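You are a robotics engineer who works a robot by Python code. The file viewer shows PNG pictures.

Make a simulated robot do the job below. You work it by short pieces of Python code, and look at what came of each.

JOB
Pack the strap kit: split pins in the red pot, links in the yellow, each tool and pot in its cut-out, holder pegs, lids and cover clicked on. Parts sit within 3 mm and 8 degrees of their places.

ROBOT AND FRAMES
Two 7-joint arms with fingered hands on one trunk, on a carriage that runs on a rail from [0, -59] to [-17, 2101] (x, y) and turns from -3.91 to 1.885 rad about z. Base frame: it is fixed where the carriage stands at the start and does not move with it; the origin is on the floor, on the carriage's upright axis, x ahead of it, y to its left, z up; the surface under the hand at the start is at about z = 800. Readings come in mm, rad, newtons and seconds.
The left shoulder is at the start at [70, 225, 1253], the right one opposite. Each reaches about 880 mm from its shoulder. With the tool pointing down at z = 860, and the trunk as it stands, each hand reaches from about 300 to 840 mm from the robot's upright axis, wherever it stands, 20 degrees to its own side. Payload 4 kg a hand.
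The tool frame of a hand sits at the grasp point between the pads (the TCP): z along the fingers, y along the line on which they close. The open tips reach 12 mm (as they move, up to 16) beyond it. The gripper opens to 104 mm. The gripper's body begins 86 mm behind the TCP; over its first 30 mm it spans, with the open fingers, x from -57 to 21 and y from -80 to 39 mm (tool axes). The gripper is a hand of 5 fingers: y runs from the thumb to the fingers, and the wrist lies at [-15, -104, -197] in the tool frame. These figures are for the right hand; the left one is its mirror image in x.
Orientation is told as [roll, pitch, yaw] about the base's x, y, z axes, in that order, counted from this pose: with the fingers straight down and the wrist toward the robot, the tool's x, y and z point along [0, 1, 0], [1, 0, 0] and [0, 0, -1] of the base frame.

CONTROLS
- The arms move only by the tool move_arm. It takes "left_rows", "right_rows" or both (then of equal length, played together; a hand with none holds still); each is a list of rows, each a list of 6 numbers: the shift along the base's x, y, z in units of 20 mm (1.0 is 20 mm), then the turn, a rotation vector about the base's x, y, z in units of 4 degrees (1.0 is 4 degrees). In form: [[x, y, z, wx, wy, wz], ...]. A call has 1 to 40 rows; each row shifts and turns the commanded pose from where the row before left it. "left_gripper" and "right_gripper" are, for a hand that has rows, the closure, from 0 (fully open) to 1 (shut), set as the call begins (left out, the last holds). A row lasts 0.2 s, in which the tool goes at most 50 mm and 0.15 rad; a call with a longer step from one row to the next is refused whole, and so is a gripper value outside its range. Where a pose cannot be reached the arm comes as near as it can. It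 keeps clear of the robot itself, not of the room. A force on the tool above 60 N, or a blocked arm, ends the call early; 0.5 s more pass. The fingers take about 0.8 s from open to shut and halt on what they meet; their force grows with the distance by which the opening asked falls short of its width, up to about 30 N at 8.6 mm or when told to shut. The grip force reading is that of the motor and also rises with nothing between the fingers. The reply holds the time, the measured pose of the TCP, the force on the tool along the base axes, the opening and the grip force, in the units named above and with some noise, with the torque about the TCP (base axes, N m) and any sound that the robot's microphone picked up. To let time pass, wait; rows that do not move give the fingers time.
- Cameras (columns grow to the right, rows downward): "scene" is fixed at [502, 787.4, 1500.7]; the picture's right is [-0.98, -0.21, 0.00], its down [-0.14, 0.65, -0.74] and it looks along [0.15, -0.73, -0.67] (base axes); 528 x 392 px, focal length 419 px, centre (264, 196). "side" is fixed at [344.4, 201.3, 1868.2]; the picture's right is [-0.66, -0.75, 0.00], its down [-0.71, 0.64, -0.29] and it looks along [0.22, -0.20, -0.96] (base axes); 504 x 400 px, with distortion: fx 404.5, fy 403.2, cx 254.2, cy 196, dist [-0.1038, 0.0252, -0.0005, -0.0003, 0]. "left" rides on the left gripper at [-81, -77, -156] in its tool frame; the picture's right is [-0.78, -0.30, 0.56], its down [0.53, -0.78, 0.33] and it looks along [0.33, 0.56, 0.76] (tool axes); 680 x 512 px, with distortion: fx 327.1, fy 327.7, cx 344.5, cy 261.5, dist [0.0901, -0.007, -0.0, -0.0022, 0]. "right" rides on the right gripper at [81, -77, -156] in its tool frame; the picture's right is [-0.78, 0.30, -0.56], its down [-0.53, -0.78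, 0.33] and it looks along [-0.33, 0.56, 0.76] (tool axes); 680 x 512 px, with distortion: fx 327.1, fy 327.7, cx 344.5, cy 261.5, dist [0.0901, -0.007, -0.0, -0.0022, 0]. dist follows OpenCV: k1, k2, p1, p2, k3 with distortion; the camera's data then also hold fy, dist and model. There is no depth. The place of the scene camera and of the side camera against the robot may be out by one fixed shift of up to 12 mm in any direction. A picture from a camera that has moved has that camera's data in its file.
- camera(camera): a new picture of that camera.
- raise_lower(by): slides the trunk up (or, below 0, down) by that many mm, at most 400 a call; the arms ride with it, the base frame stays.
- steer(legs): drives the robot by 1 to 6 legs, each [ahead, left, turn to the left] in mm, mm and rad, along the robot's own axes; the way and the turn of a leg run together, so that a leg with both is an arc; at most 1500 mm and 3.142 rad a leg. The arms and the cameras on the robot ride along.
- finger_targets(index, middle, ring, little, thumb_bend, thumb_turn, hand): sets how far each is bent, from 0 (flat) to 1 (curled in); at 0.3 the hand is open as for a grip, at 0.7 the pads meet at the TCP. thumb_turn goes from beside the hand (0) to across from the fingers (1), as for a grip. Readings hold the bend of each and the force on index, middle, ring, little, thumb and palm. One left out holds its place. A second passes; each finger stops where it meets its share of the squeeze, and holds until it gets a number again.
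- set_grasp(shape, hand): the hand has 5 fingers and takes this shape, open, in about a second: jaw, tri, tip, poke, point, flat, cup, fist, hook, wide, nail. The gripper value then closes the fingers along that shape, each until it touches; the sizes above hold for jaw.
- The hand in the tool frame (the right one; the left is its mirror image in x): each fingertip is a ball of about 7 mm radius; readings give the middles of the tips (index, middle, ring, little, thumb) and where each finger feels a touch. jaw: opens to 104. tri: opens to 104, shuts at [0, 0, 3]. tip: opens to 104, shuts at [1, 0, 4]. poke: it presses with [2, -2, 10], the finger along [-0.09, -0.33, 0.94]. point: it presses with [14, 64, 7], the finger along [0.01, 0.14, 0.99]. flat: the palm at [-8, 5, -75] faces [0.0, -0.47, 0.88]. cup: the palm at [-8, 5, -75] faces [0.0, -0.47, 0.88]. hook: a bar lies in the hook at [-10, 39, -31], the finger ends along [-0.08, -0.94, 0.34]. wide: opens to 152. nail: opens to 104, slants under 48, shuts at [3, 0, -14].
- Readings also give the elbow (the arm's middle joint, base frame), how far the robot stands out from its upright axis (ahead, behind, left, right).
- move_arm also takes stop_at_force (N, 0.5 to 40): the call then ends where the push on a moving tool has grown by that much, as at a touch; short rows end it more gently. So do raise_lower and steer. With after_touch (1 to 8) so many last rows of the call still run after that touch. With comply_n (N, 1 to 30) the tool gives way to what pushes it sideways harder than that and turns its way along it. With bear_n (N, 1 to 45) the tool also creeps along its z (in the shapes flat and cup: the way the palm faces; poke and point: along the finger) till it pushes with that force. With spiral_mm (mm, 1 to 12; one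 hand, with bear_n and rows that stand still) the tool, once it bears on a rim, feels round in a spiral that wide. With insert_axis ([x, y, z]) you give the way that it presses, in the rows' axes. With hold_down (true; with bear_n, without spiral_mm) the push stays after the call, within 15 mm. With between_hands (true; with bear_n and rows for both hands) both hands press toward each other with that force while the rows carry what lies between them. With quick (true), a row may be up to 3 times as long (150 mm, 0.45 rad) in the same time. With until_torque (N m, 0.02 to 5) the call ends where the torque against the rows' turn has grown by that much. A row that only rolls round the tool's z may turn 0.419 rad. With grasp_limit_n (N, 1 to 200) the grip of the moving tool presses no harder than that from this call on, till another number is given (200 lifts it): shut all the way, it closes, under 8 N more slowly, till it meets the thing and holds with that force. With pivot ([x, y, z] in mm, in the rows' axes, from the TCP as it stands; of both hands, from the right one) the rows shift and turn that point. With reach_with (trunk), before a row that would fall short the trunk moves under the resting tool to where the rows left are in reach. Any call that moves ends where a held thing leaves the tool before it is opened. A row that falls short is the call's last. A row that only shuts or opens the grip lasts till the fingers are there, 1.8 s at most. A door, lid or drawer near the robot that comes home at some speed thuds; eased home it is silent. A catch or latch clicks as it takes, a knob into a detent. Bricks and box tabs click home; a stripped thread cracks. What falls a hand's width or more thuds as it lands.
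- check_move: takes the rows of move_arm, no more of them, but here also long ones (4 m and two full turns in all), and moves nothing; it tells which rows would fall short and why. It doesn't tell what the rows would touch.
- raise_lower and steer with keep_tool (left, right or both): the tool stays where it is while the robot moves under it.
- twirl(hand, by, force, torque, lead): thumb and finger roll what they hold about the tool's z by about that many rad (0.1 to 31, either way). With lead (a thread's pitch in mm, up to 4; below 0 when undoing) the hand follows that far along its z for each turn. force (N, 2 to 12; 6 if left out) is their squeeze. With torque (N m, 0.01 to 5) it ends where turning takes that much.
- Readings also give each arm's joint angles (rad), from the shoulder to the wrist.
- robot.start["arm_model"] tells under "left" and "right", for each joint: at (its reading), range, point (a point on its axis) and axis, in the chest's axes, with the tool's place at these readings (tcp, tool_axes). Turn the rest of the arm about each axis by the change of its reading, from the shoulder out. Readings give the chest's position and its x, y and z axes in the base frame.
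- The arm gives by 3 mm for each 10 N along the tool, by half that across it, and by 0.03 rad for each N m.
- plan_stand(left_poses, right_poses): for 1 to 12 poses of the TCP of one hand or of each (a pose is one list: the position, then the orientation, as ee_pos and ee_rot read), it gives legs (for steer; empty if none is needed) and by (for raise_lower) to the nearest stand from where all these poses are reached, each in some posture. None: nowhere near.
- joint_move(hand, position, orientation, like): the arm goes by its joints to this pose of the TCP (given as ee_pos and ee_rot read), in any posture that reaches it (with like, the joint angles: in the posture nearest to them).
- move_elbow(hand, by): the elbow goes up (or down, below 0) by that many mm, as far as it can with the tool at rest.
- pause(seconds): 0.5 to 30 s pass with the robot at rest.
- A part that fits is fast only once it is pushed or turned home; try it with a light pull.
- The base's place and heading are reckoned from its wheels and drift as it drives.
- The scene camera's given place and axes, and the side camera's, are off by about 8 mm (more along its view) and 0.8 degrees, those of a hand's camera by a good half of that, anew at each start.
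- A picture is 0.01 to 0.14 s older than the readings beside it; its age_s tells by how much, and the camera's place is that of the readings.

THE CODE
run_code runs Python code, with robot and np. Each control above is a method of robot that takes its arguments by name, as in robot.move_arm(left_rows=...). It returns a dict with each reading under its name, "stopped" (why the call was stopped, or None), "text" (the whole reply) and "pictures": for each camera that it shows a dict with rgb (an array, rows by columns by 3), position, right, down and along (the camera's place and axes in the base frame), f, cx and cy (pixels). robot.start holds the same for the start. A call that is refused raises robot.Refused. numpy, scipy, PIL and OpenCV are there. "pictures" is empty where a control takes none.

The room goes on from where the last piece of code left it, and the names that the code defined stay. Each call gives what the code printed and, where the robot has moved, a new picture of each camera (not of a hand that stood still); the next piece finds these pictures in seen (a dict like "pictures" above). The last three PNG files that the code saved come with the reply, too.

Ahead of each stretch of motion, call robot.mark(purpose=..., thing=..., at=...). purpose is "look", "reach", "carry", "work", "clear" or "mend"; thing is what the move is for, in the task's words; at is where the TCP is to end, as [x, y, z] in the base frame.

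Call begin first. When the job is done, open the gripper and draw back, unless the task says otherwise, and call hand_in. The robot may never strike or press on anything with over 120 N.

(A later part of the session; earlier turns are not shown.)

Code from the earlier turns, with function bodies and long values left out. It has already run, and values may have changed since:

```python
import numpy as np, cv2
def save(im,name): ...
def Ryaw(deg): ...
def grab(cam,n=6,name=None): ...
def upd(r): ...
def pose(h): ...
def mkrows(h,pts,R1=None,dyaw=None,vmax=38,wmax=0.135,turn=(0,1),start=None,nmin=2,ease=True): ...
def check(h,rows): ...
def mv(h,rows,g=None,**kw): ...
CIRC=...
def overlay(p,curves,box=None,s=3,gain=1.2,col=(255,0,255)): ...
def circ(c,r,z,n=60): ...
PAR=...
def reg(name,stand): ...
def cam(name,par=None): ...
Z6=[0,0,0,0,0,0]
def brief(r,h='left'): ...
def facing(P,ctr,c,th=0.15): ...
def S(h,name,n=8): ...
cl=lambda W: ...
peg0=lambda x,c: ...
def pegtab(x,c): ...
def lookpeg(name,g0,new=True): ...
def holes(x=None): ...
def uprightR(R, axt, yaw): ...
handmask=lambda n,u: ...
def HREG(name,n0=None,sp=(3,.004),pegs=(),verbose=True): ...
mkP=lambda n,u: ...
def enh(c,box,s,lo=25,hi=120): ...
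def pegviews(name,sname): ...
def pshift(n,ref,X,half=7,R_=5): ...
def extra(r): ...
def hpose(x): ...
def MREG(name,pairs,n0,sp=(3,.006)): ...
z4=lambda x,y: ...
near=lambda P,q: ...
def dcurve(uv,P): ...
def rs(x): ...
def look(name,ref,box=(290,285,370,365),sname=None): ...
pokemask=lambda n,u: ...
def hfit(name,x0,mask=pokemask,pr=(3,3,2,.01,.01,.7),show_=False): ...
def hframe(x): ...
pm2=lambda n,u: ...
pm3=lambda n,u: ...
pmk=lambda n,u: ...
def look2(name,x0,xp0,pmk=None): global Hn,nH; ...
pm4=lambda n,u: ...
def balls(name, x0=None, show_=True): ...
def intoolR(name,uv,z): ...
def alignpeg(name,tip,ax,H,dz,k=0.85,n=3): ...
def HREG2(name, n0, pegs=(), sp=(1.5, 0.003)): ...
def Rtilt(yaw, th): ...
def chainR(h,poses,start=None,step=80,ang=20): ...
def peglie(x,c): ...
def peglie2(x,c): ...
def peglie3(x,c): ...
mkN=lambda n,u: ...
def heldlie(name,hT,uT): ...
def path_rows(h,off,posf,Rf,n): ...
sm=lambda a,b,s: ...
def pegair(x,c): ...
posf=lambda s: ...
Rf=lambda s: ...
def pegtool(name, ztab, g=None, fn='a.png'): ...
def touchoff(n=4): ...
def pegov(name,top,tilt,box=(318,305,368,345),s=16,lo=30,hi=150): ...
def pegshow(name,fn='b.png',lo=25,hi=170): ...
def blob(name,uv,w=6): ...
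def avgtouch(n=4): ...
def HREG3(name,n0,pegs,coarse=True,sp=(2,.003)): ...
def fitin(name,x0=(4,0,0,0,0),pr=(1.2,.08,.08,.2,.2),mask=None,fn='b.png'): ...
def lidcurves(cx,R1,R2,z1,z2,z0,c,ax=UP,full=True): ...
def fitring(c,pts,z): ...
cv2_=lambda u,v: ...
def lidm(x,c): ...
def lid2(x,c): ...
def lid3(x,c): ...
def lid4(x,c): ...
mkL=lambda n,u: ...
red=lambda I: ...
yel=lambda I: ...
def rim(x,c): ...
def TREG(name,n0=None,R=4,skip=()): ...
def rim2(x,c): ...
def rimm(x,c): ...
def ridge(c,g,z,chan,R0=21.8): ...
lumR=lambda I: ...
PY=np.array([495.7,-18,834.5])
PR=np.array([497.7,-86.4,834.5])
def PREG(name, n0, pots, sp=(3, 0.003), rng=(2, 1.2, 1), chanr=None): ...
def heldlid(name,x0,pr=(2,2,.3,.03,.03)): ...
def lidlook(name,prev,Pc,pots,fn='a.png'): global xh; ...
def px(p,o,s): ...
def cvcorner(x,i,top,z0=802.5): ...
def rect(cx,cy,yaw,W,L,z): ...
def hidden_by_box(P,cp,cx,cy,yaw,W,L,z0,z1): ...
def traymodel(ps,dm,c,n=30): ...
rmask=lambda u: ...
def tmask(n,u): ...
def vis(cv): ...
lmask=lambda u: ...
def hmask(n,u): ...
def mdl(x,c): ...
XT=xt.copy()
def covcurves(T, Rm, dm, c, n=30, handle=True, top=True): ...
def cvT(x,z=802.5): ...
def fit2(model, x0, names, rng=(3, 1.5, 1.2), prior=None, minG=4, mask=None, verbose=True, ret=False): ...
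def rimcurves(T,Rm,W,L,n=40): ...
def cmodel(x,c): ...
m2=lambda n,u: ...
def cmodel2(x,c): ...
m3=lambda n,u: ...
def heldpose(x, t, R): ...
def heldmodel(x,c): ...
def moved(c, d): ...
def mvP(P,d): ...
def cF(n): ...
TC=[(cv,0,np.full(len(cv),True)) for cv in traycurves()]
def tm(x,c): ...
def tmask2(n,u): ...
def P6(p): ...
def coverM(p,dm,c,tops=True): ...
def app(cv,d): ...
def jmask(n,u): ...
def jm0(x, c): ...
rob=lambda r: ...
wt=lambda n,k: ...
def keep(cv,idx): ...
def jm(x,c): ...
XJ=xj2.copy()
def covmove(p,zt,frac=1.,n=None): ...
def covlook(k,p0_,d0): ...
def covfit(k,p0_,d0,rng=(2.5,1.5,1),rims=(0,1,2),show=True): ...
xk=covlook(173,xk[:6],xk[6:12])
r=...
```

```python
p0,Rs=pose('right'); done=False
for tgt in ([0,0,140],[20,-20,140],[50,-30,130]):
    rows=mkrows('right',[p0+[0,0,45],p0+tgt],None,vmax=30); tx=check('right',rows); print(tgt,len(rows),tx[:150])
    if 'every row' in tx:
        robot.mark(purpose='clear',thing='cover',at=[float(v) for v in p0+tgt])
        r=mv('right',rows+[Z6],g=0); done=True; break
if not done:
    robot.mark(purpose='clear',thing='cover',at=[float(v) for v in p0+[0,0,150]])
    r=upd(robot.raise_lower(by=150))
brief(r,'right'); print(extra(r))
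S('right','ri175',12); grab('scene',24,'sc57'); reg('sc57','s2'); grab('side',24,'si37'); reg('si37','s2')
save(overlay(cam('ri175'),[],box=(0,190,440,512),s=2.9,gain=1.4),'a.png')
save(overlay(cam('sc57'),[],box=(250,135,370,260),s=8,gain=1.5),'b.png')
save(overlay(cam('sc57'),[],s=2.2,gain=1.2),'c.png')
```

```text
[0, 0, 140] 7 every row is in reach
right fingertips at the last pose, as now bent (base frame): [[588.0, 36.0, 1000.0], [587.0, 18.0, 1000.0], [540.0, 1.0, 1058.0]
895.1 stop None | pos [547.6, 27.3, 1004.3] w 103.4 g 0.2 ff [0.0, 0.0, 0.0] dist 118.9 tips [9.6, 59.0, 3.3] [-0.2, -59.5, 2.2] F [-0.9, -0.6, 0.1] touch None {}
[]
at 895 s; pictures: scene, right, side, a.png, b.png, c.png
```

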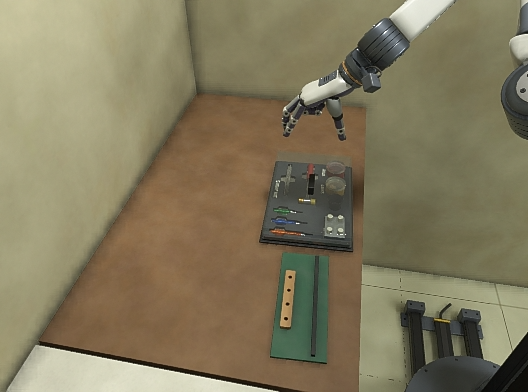

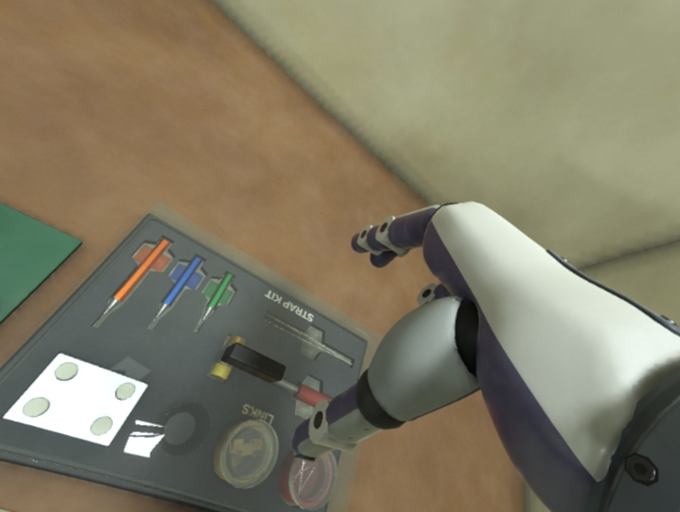

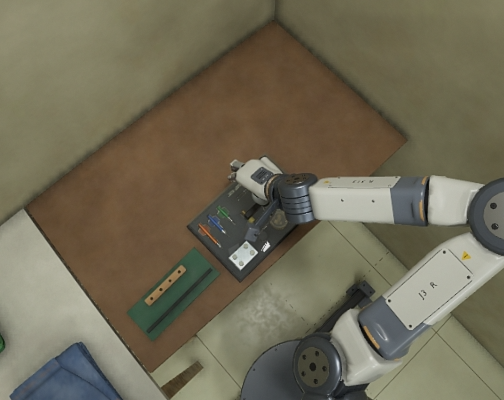

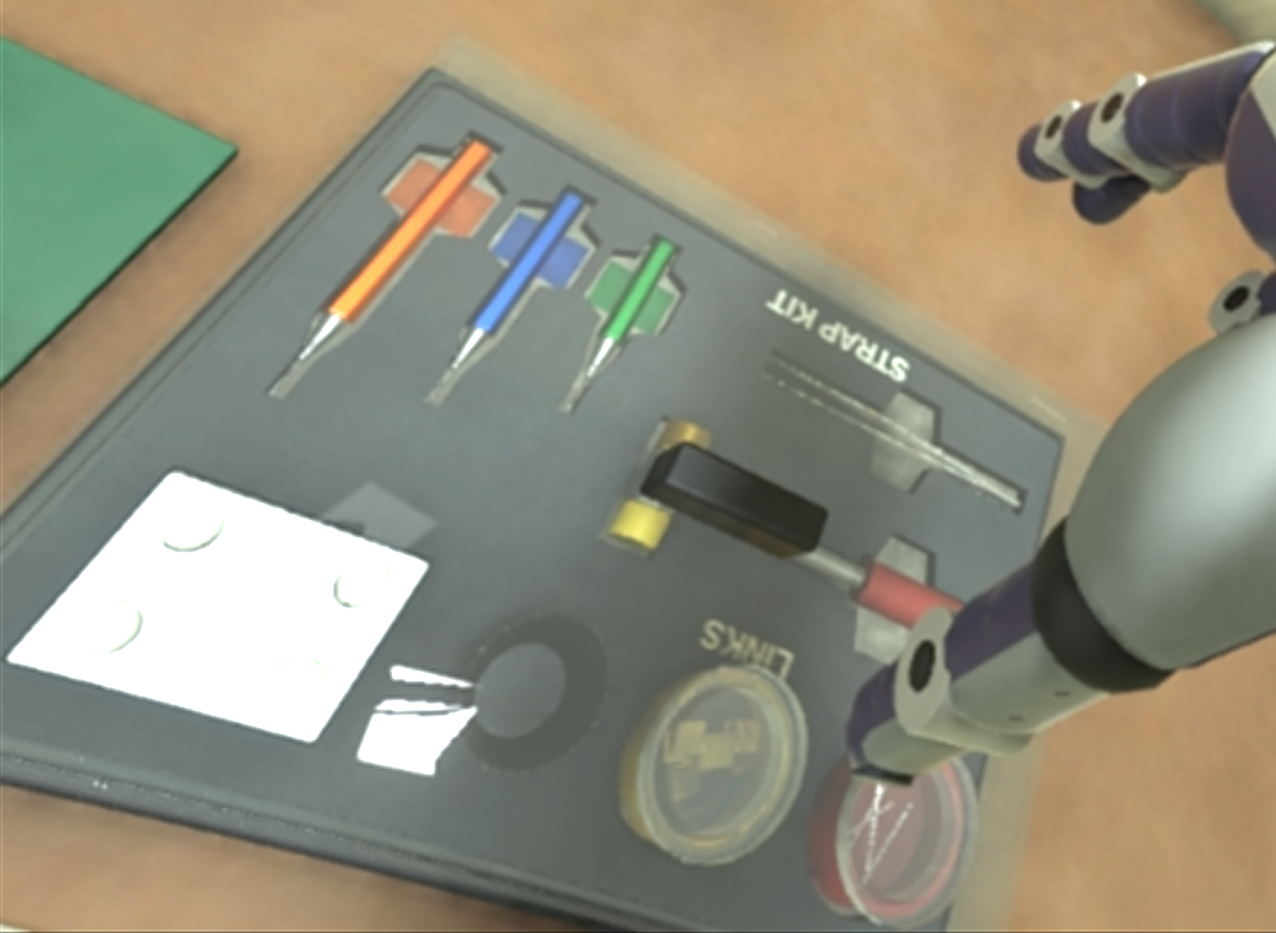

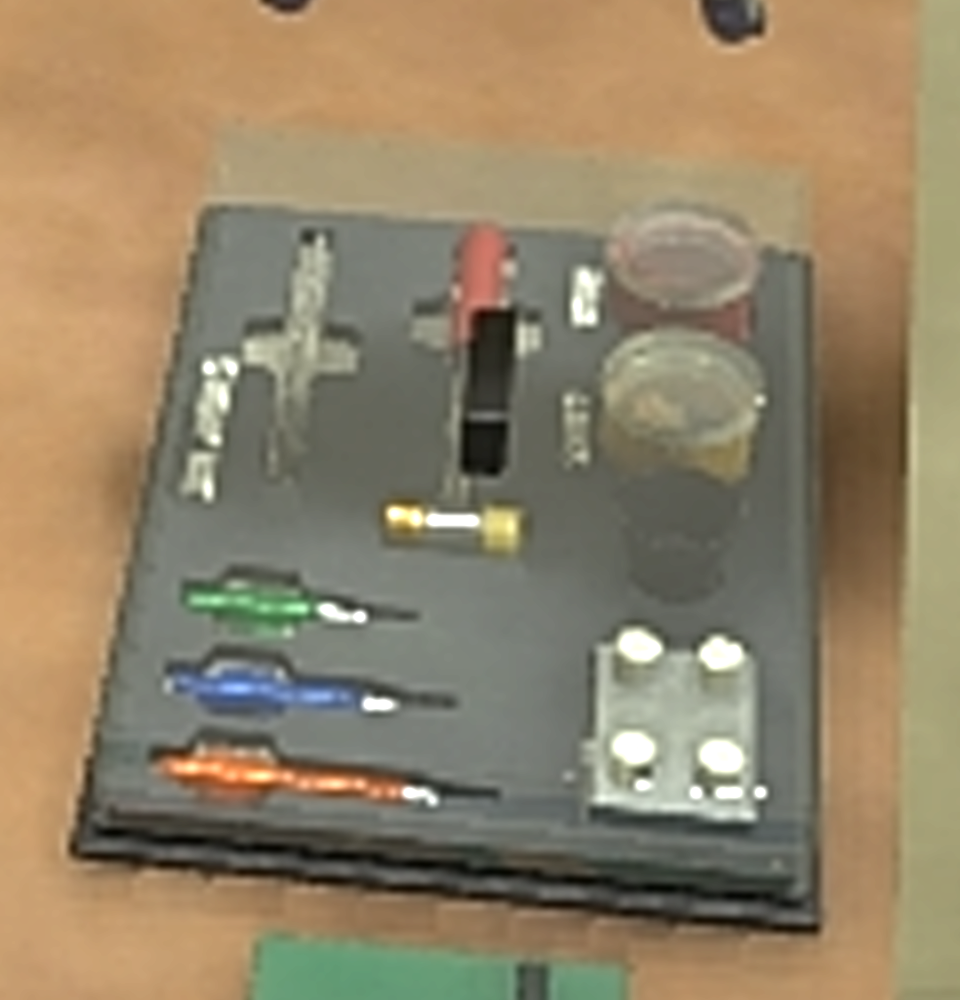

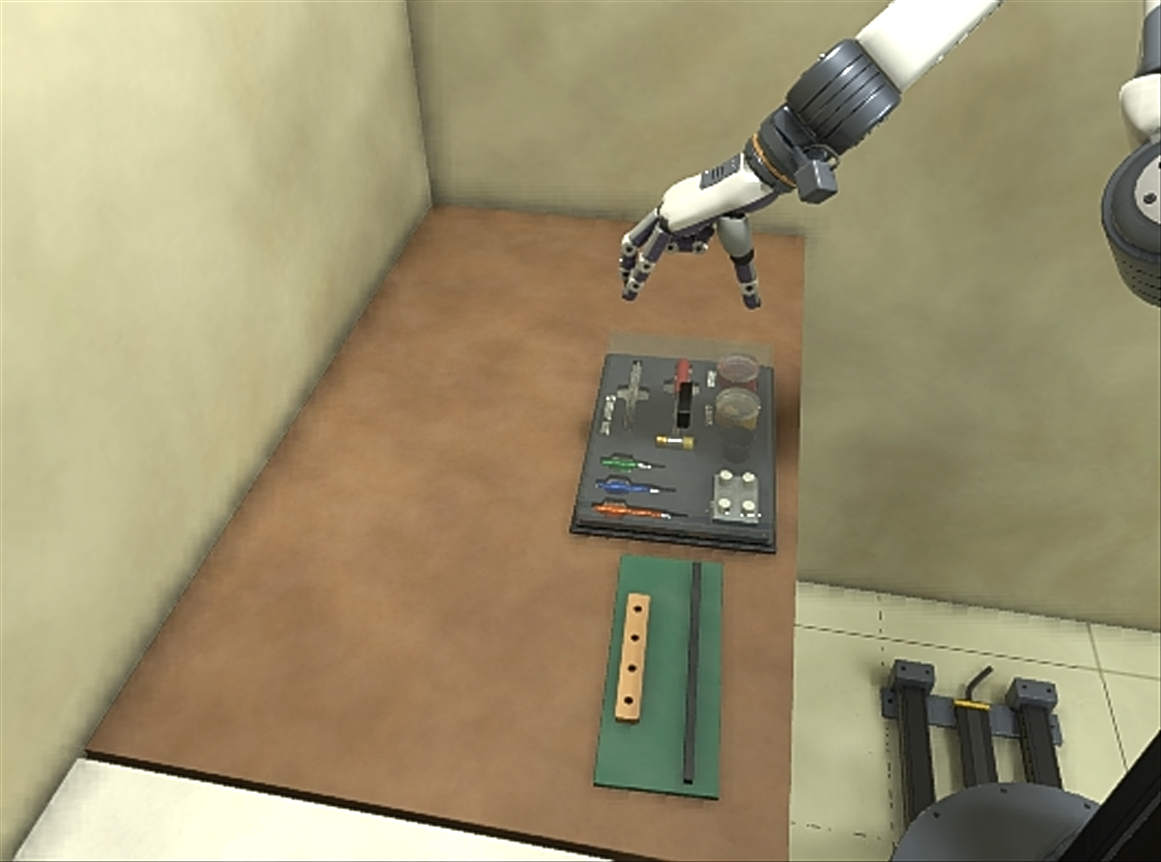

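```python
PAR['n_ri175']=PAR['n_ri156'].copy(); c=cF('ri175')
print({k:PAR['circ_'+k].round(1).tolist() for k in CIRC})
mk=lambda n,u: not(u[0]>288 and u[1]<462 and u[1]>370-(u[0]-330)*.0 and u[1]>455-(u[0]-288)*.9) and u[0]<362 and not(215<u[0]<290 and 338<u[1]<385)
d=fit3(lambda x,c_:app(TC[:5]+keep(traymodel(XT[5:8],XJ[4:9],c_),(0,12)),x),xk[6:12],[c],prior=[4,4,4,.7,.7,1],mask=mk,rng=(4,2,1.2,1),minG=3)
def pm(x,c_):
    out=[]
    for i in (0,1):
        P=np.r_[x[2*i:2*i+2],841]; a=circ(P,24,841,72); f=facing(a,P,c_); b=circ(P,24,834.6,72)
        out+=[(a,0,f<-.15),(b,0,f>.35)]
    return app(out,d)
xp=fit3(pm,np.r_[PY[:2],PR[:2]],[c],prior=[3]*4,mask=lambda n,u: not(u[0]>288 and u[1]<462),rng=(2,1.2,1),minG=3)
save(overlay(c,vis(pm(xp,c))+vis(app(TC,d)),box=(0,220,400,512),s=3.2,gain=1.3),'a.png')
save(overlay(cam('si37'),[],box=(120,240,230,345),s=8,gain=1.3),'b.png')
```

```text
{'lo': [493.3, 42.5, 14.1], 'ye': [495.4, -17.5, 24.2], 're': [497.6, -83.6, 24.1]}
fit [-3.91, 1.36, 4.63, 0.65, -0.23, -0.22] n 237 med 0.14
fit [497.13, -18.36, 500.13, -85.71] n 95 med 0.09
at 895 s; pictures: a.png, b.png
```

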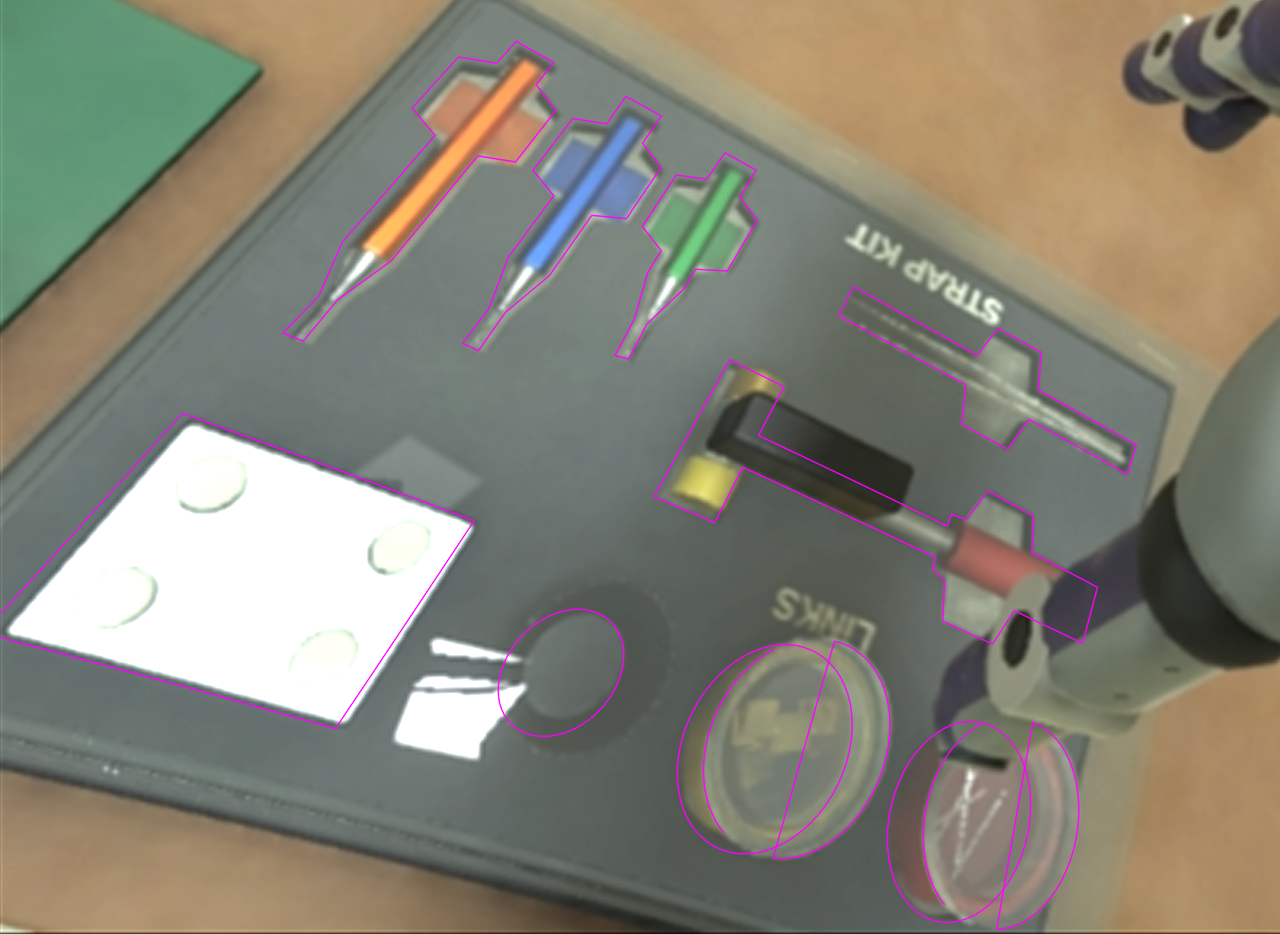

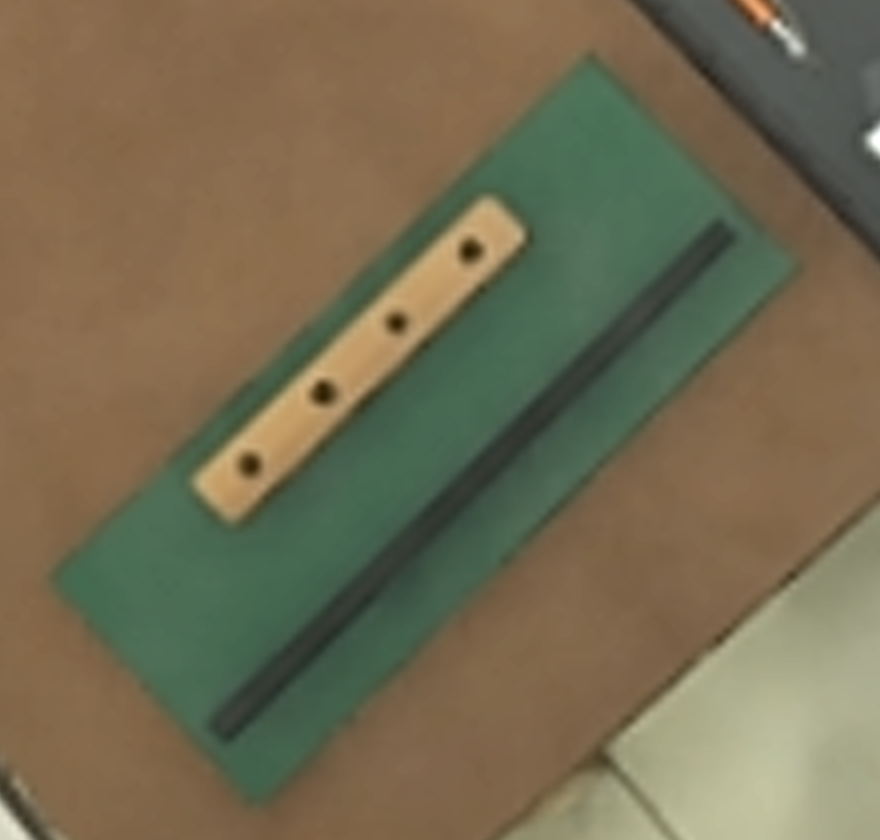

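```python
ims=[]
for n,d0 in (('ri168',[-2.18,-1.41,1.98,.81,.14,-.16]),('ri174',xk[6:12])):
    PAR['n_'+n]=PAR['n_ri156'].copy(); c=cF(n)
    d=fit3(lambda x,c_:app(TC[:5]+keep(traymodel(XT[5:8],XJ[4:9],c_),(12,))+([keep(traymodel(XT[5:8],XJ[4:9],c_),(8,))[8]]),x),d0,[c],prior=[3,3,3,.5,.5,.7],mask=lambda n_,u:rmask(u) and not(265<u[0]<390 and 290<u[1]<382),rng=(2,1.2,1),minG=3)
    def pm2(x,c_):
        out=[]
        for i in (0,1):
            P=np.r_[x[2*i:2*i+2],x[4]]; a=circ(P,24,x[4],72); f=facing(a,P,c_); b=circ(P,24,x[4]-6.5,72); e=circ(P,23.3,818,72)
            out+=[(a,0,f<-.15),(b,0,f>.35),(e,0,facing(e,np.r_[P[:2],818],c_)>.3)]
        return app(out,d)
    xp=fit3(pm2,np.r_[PY[:2],PR[:2],842],[c],prior=[3]*4+[3],mask=lambda n_,u:rmask(u) or u[1]>440,rng=(2,1.2,1),minG=2.5,verbose=2)
    print(n,'yellow',(xp[:2]-PAR['circ_ye'][:2]).round(1),'red',(xp[2:4]-PAR['circ_re'][:2]).round(1))
    ims.append(overlay(c,vis(app(TC[-2:],d)),box=(270,400,470,512),s=6,gain=1.6))
save(np.vstack(ims),'a.png')
c=cam('ri146'); save(overlay(c,[],box=(175,210,385,390),s=5.5,gain=1.8),'b.png')
```

```text
fit [-2.2, -1.37, 2.01, 0.58, 0.32, -0.17] n 161 med 0.12
fit [496.23, -16.29, 499.47, -83.33, 843.72] n 106 med 0.13
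('ri168', 0) 17 -0.03 | ('ri168', 1) 20 -0.06 | ('ri168', 2) 19 0.08 | ('ri168', 3) 19 -0.03 | ('ri168', 4) 16 -0.05 | ('ri168', 5) 15 0.05 | 
ri168 yellow [0.8 1.2] red [1.9 0.2]
fit [-1.82, -0.73, 2.45, 0.38, -0.71, -0.23] n 144 med 0.1
fit [496.96, -16.96, 497.94, -85.37, 844.05] n 75 med 0.21
('ri174', 0) 15 -0.09 | ('ri174', 1) 18 -0.19 | ('ri174', 2) 17 -0.02 | ('ri174', 3) 14 -0.0 | ('ri174', 4) 3 -0.66 | ('ri174', 5) 8 0.08 | 
ri174 yellow [1.6 0.5] red [ 0.4 -1.8]
at 895 s; pictures: a.png, b.png
```

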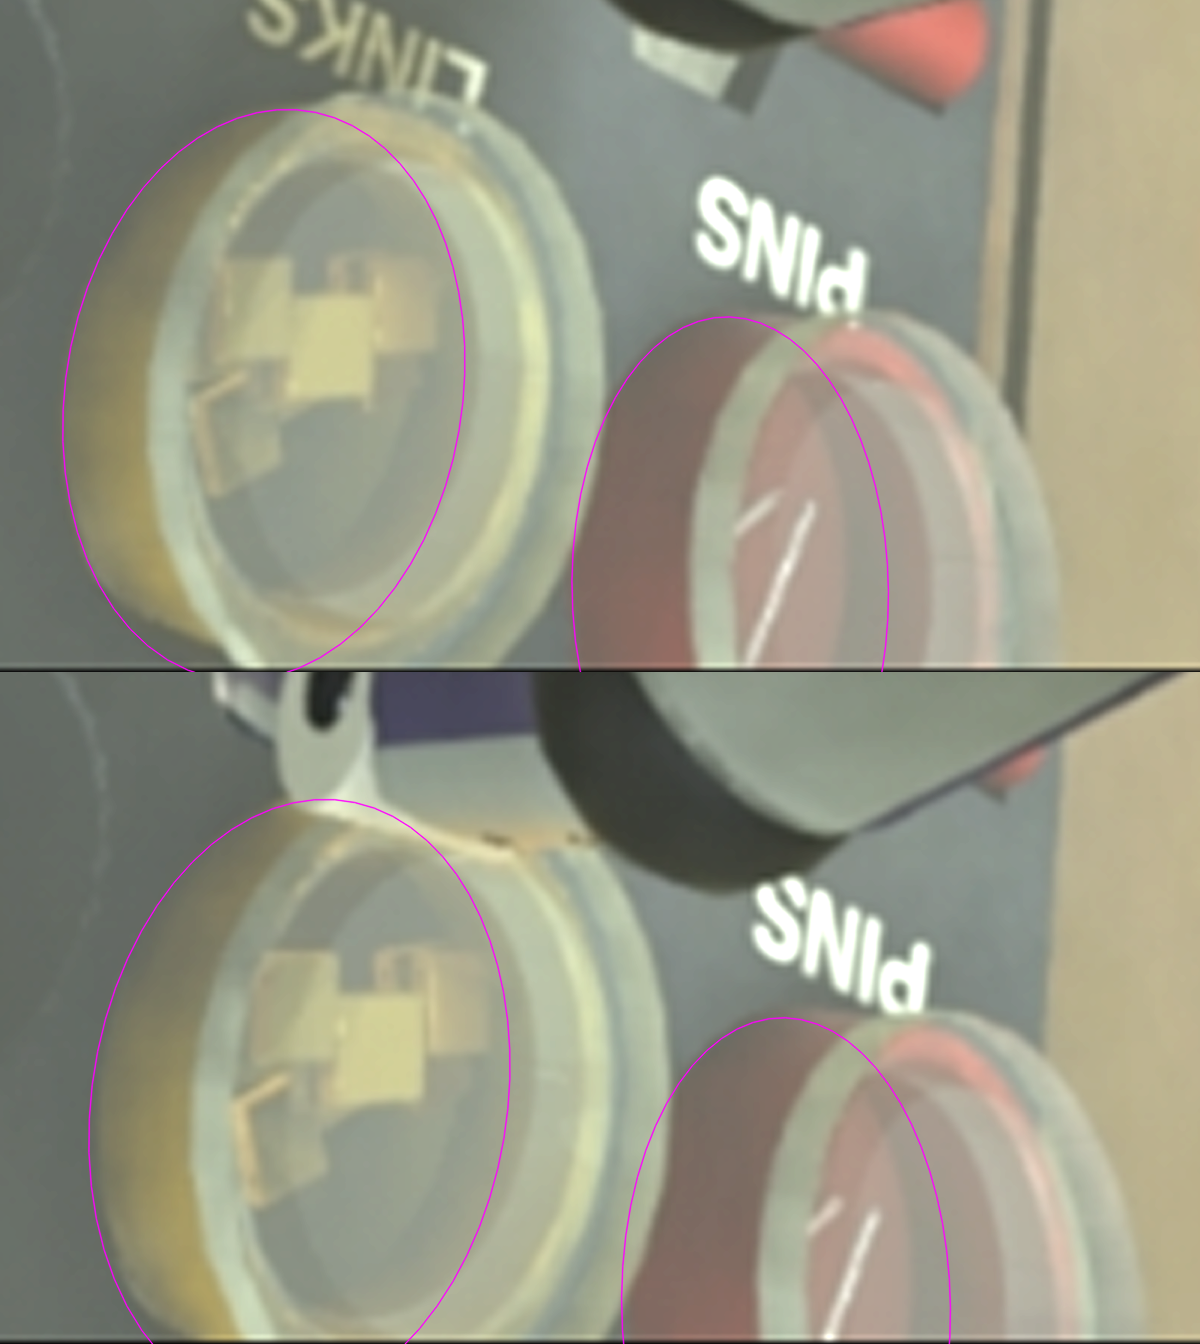

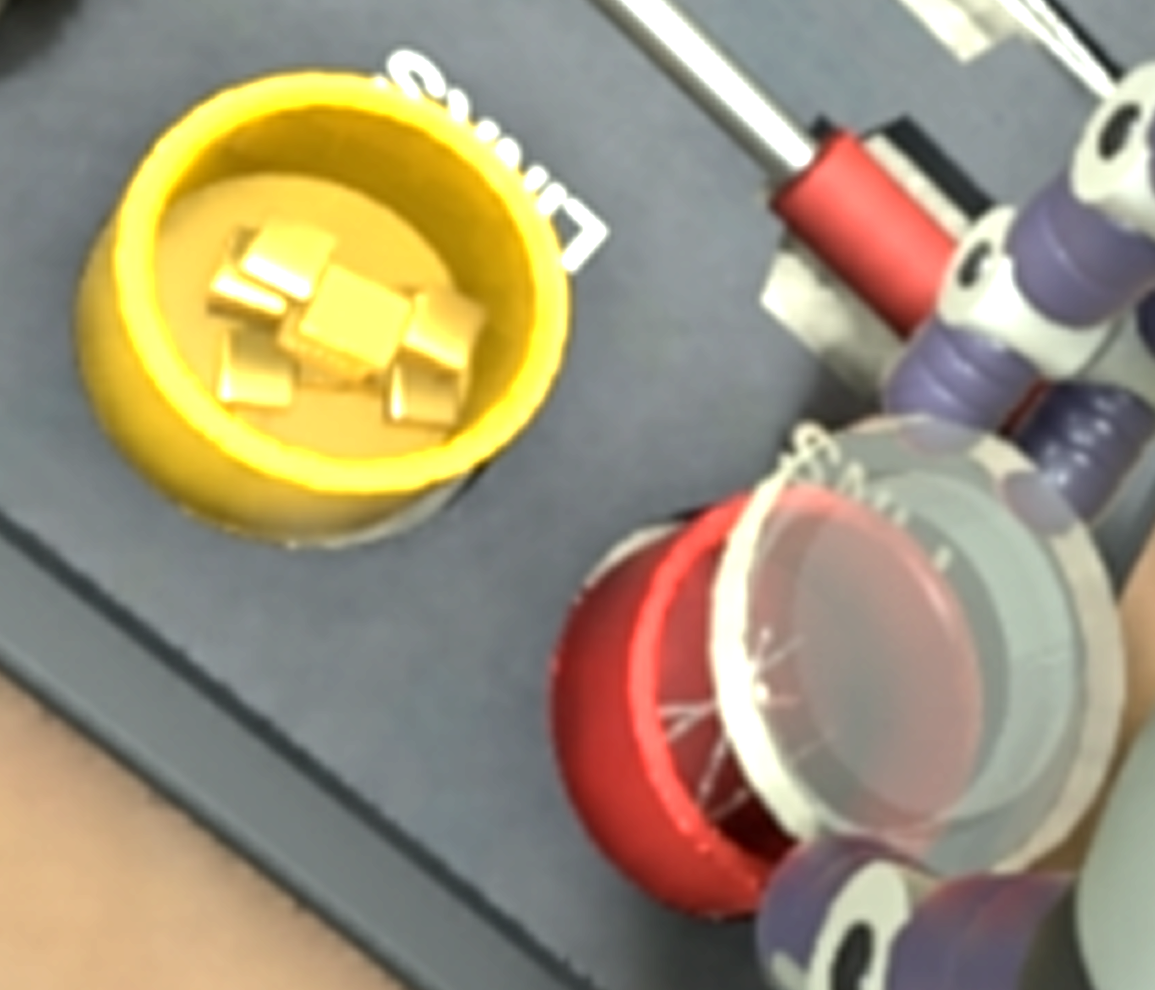

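Request:
hand_in()

```text
Handed in.
```

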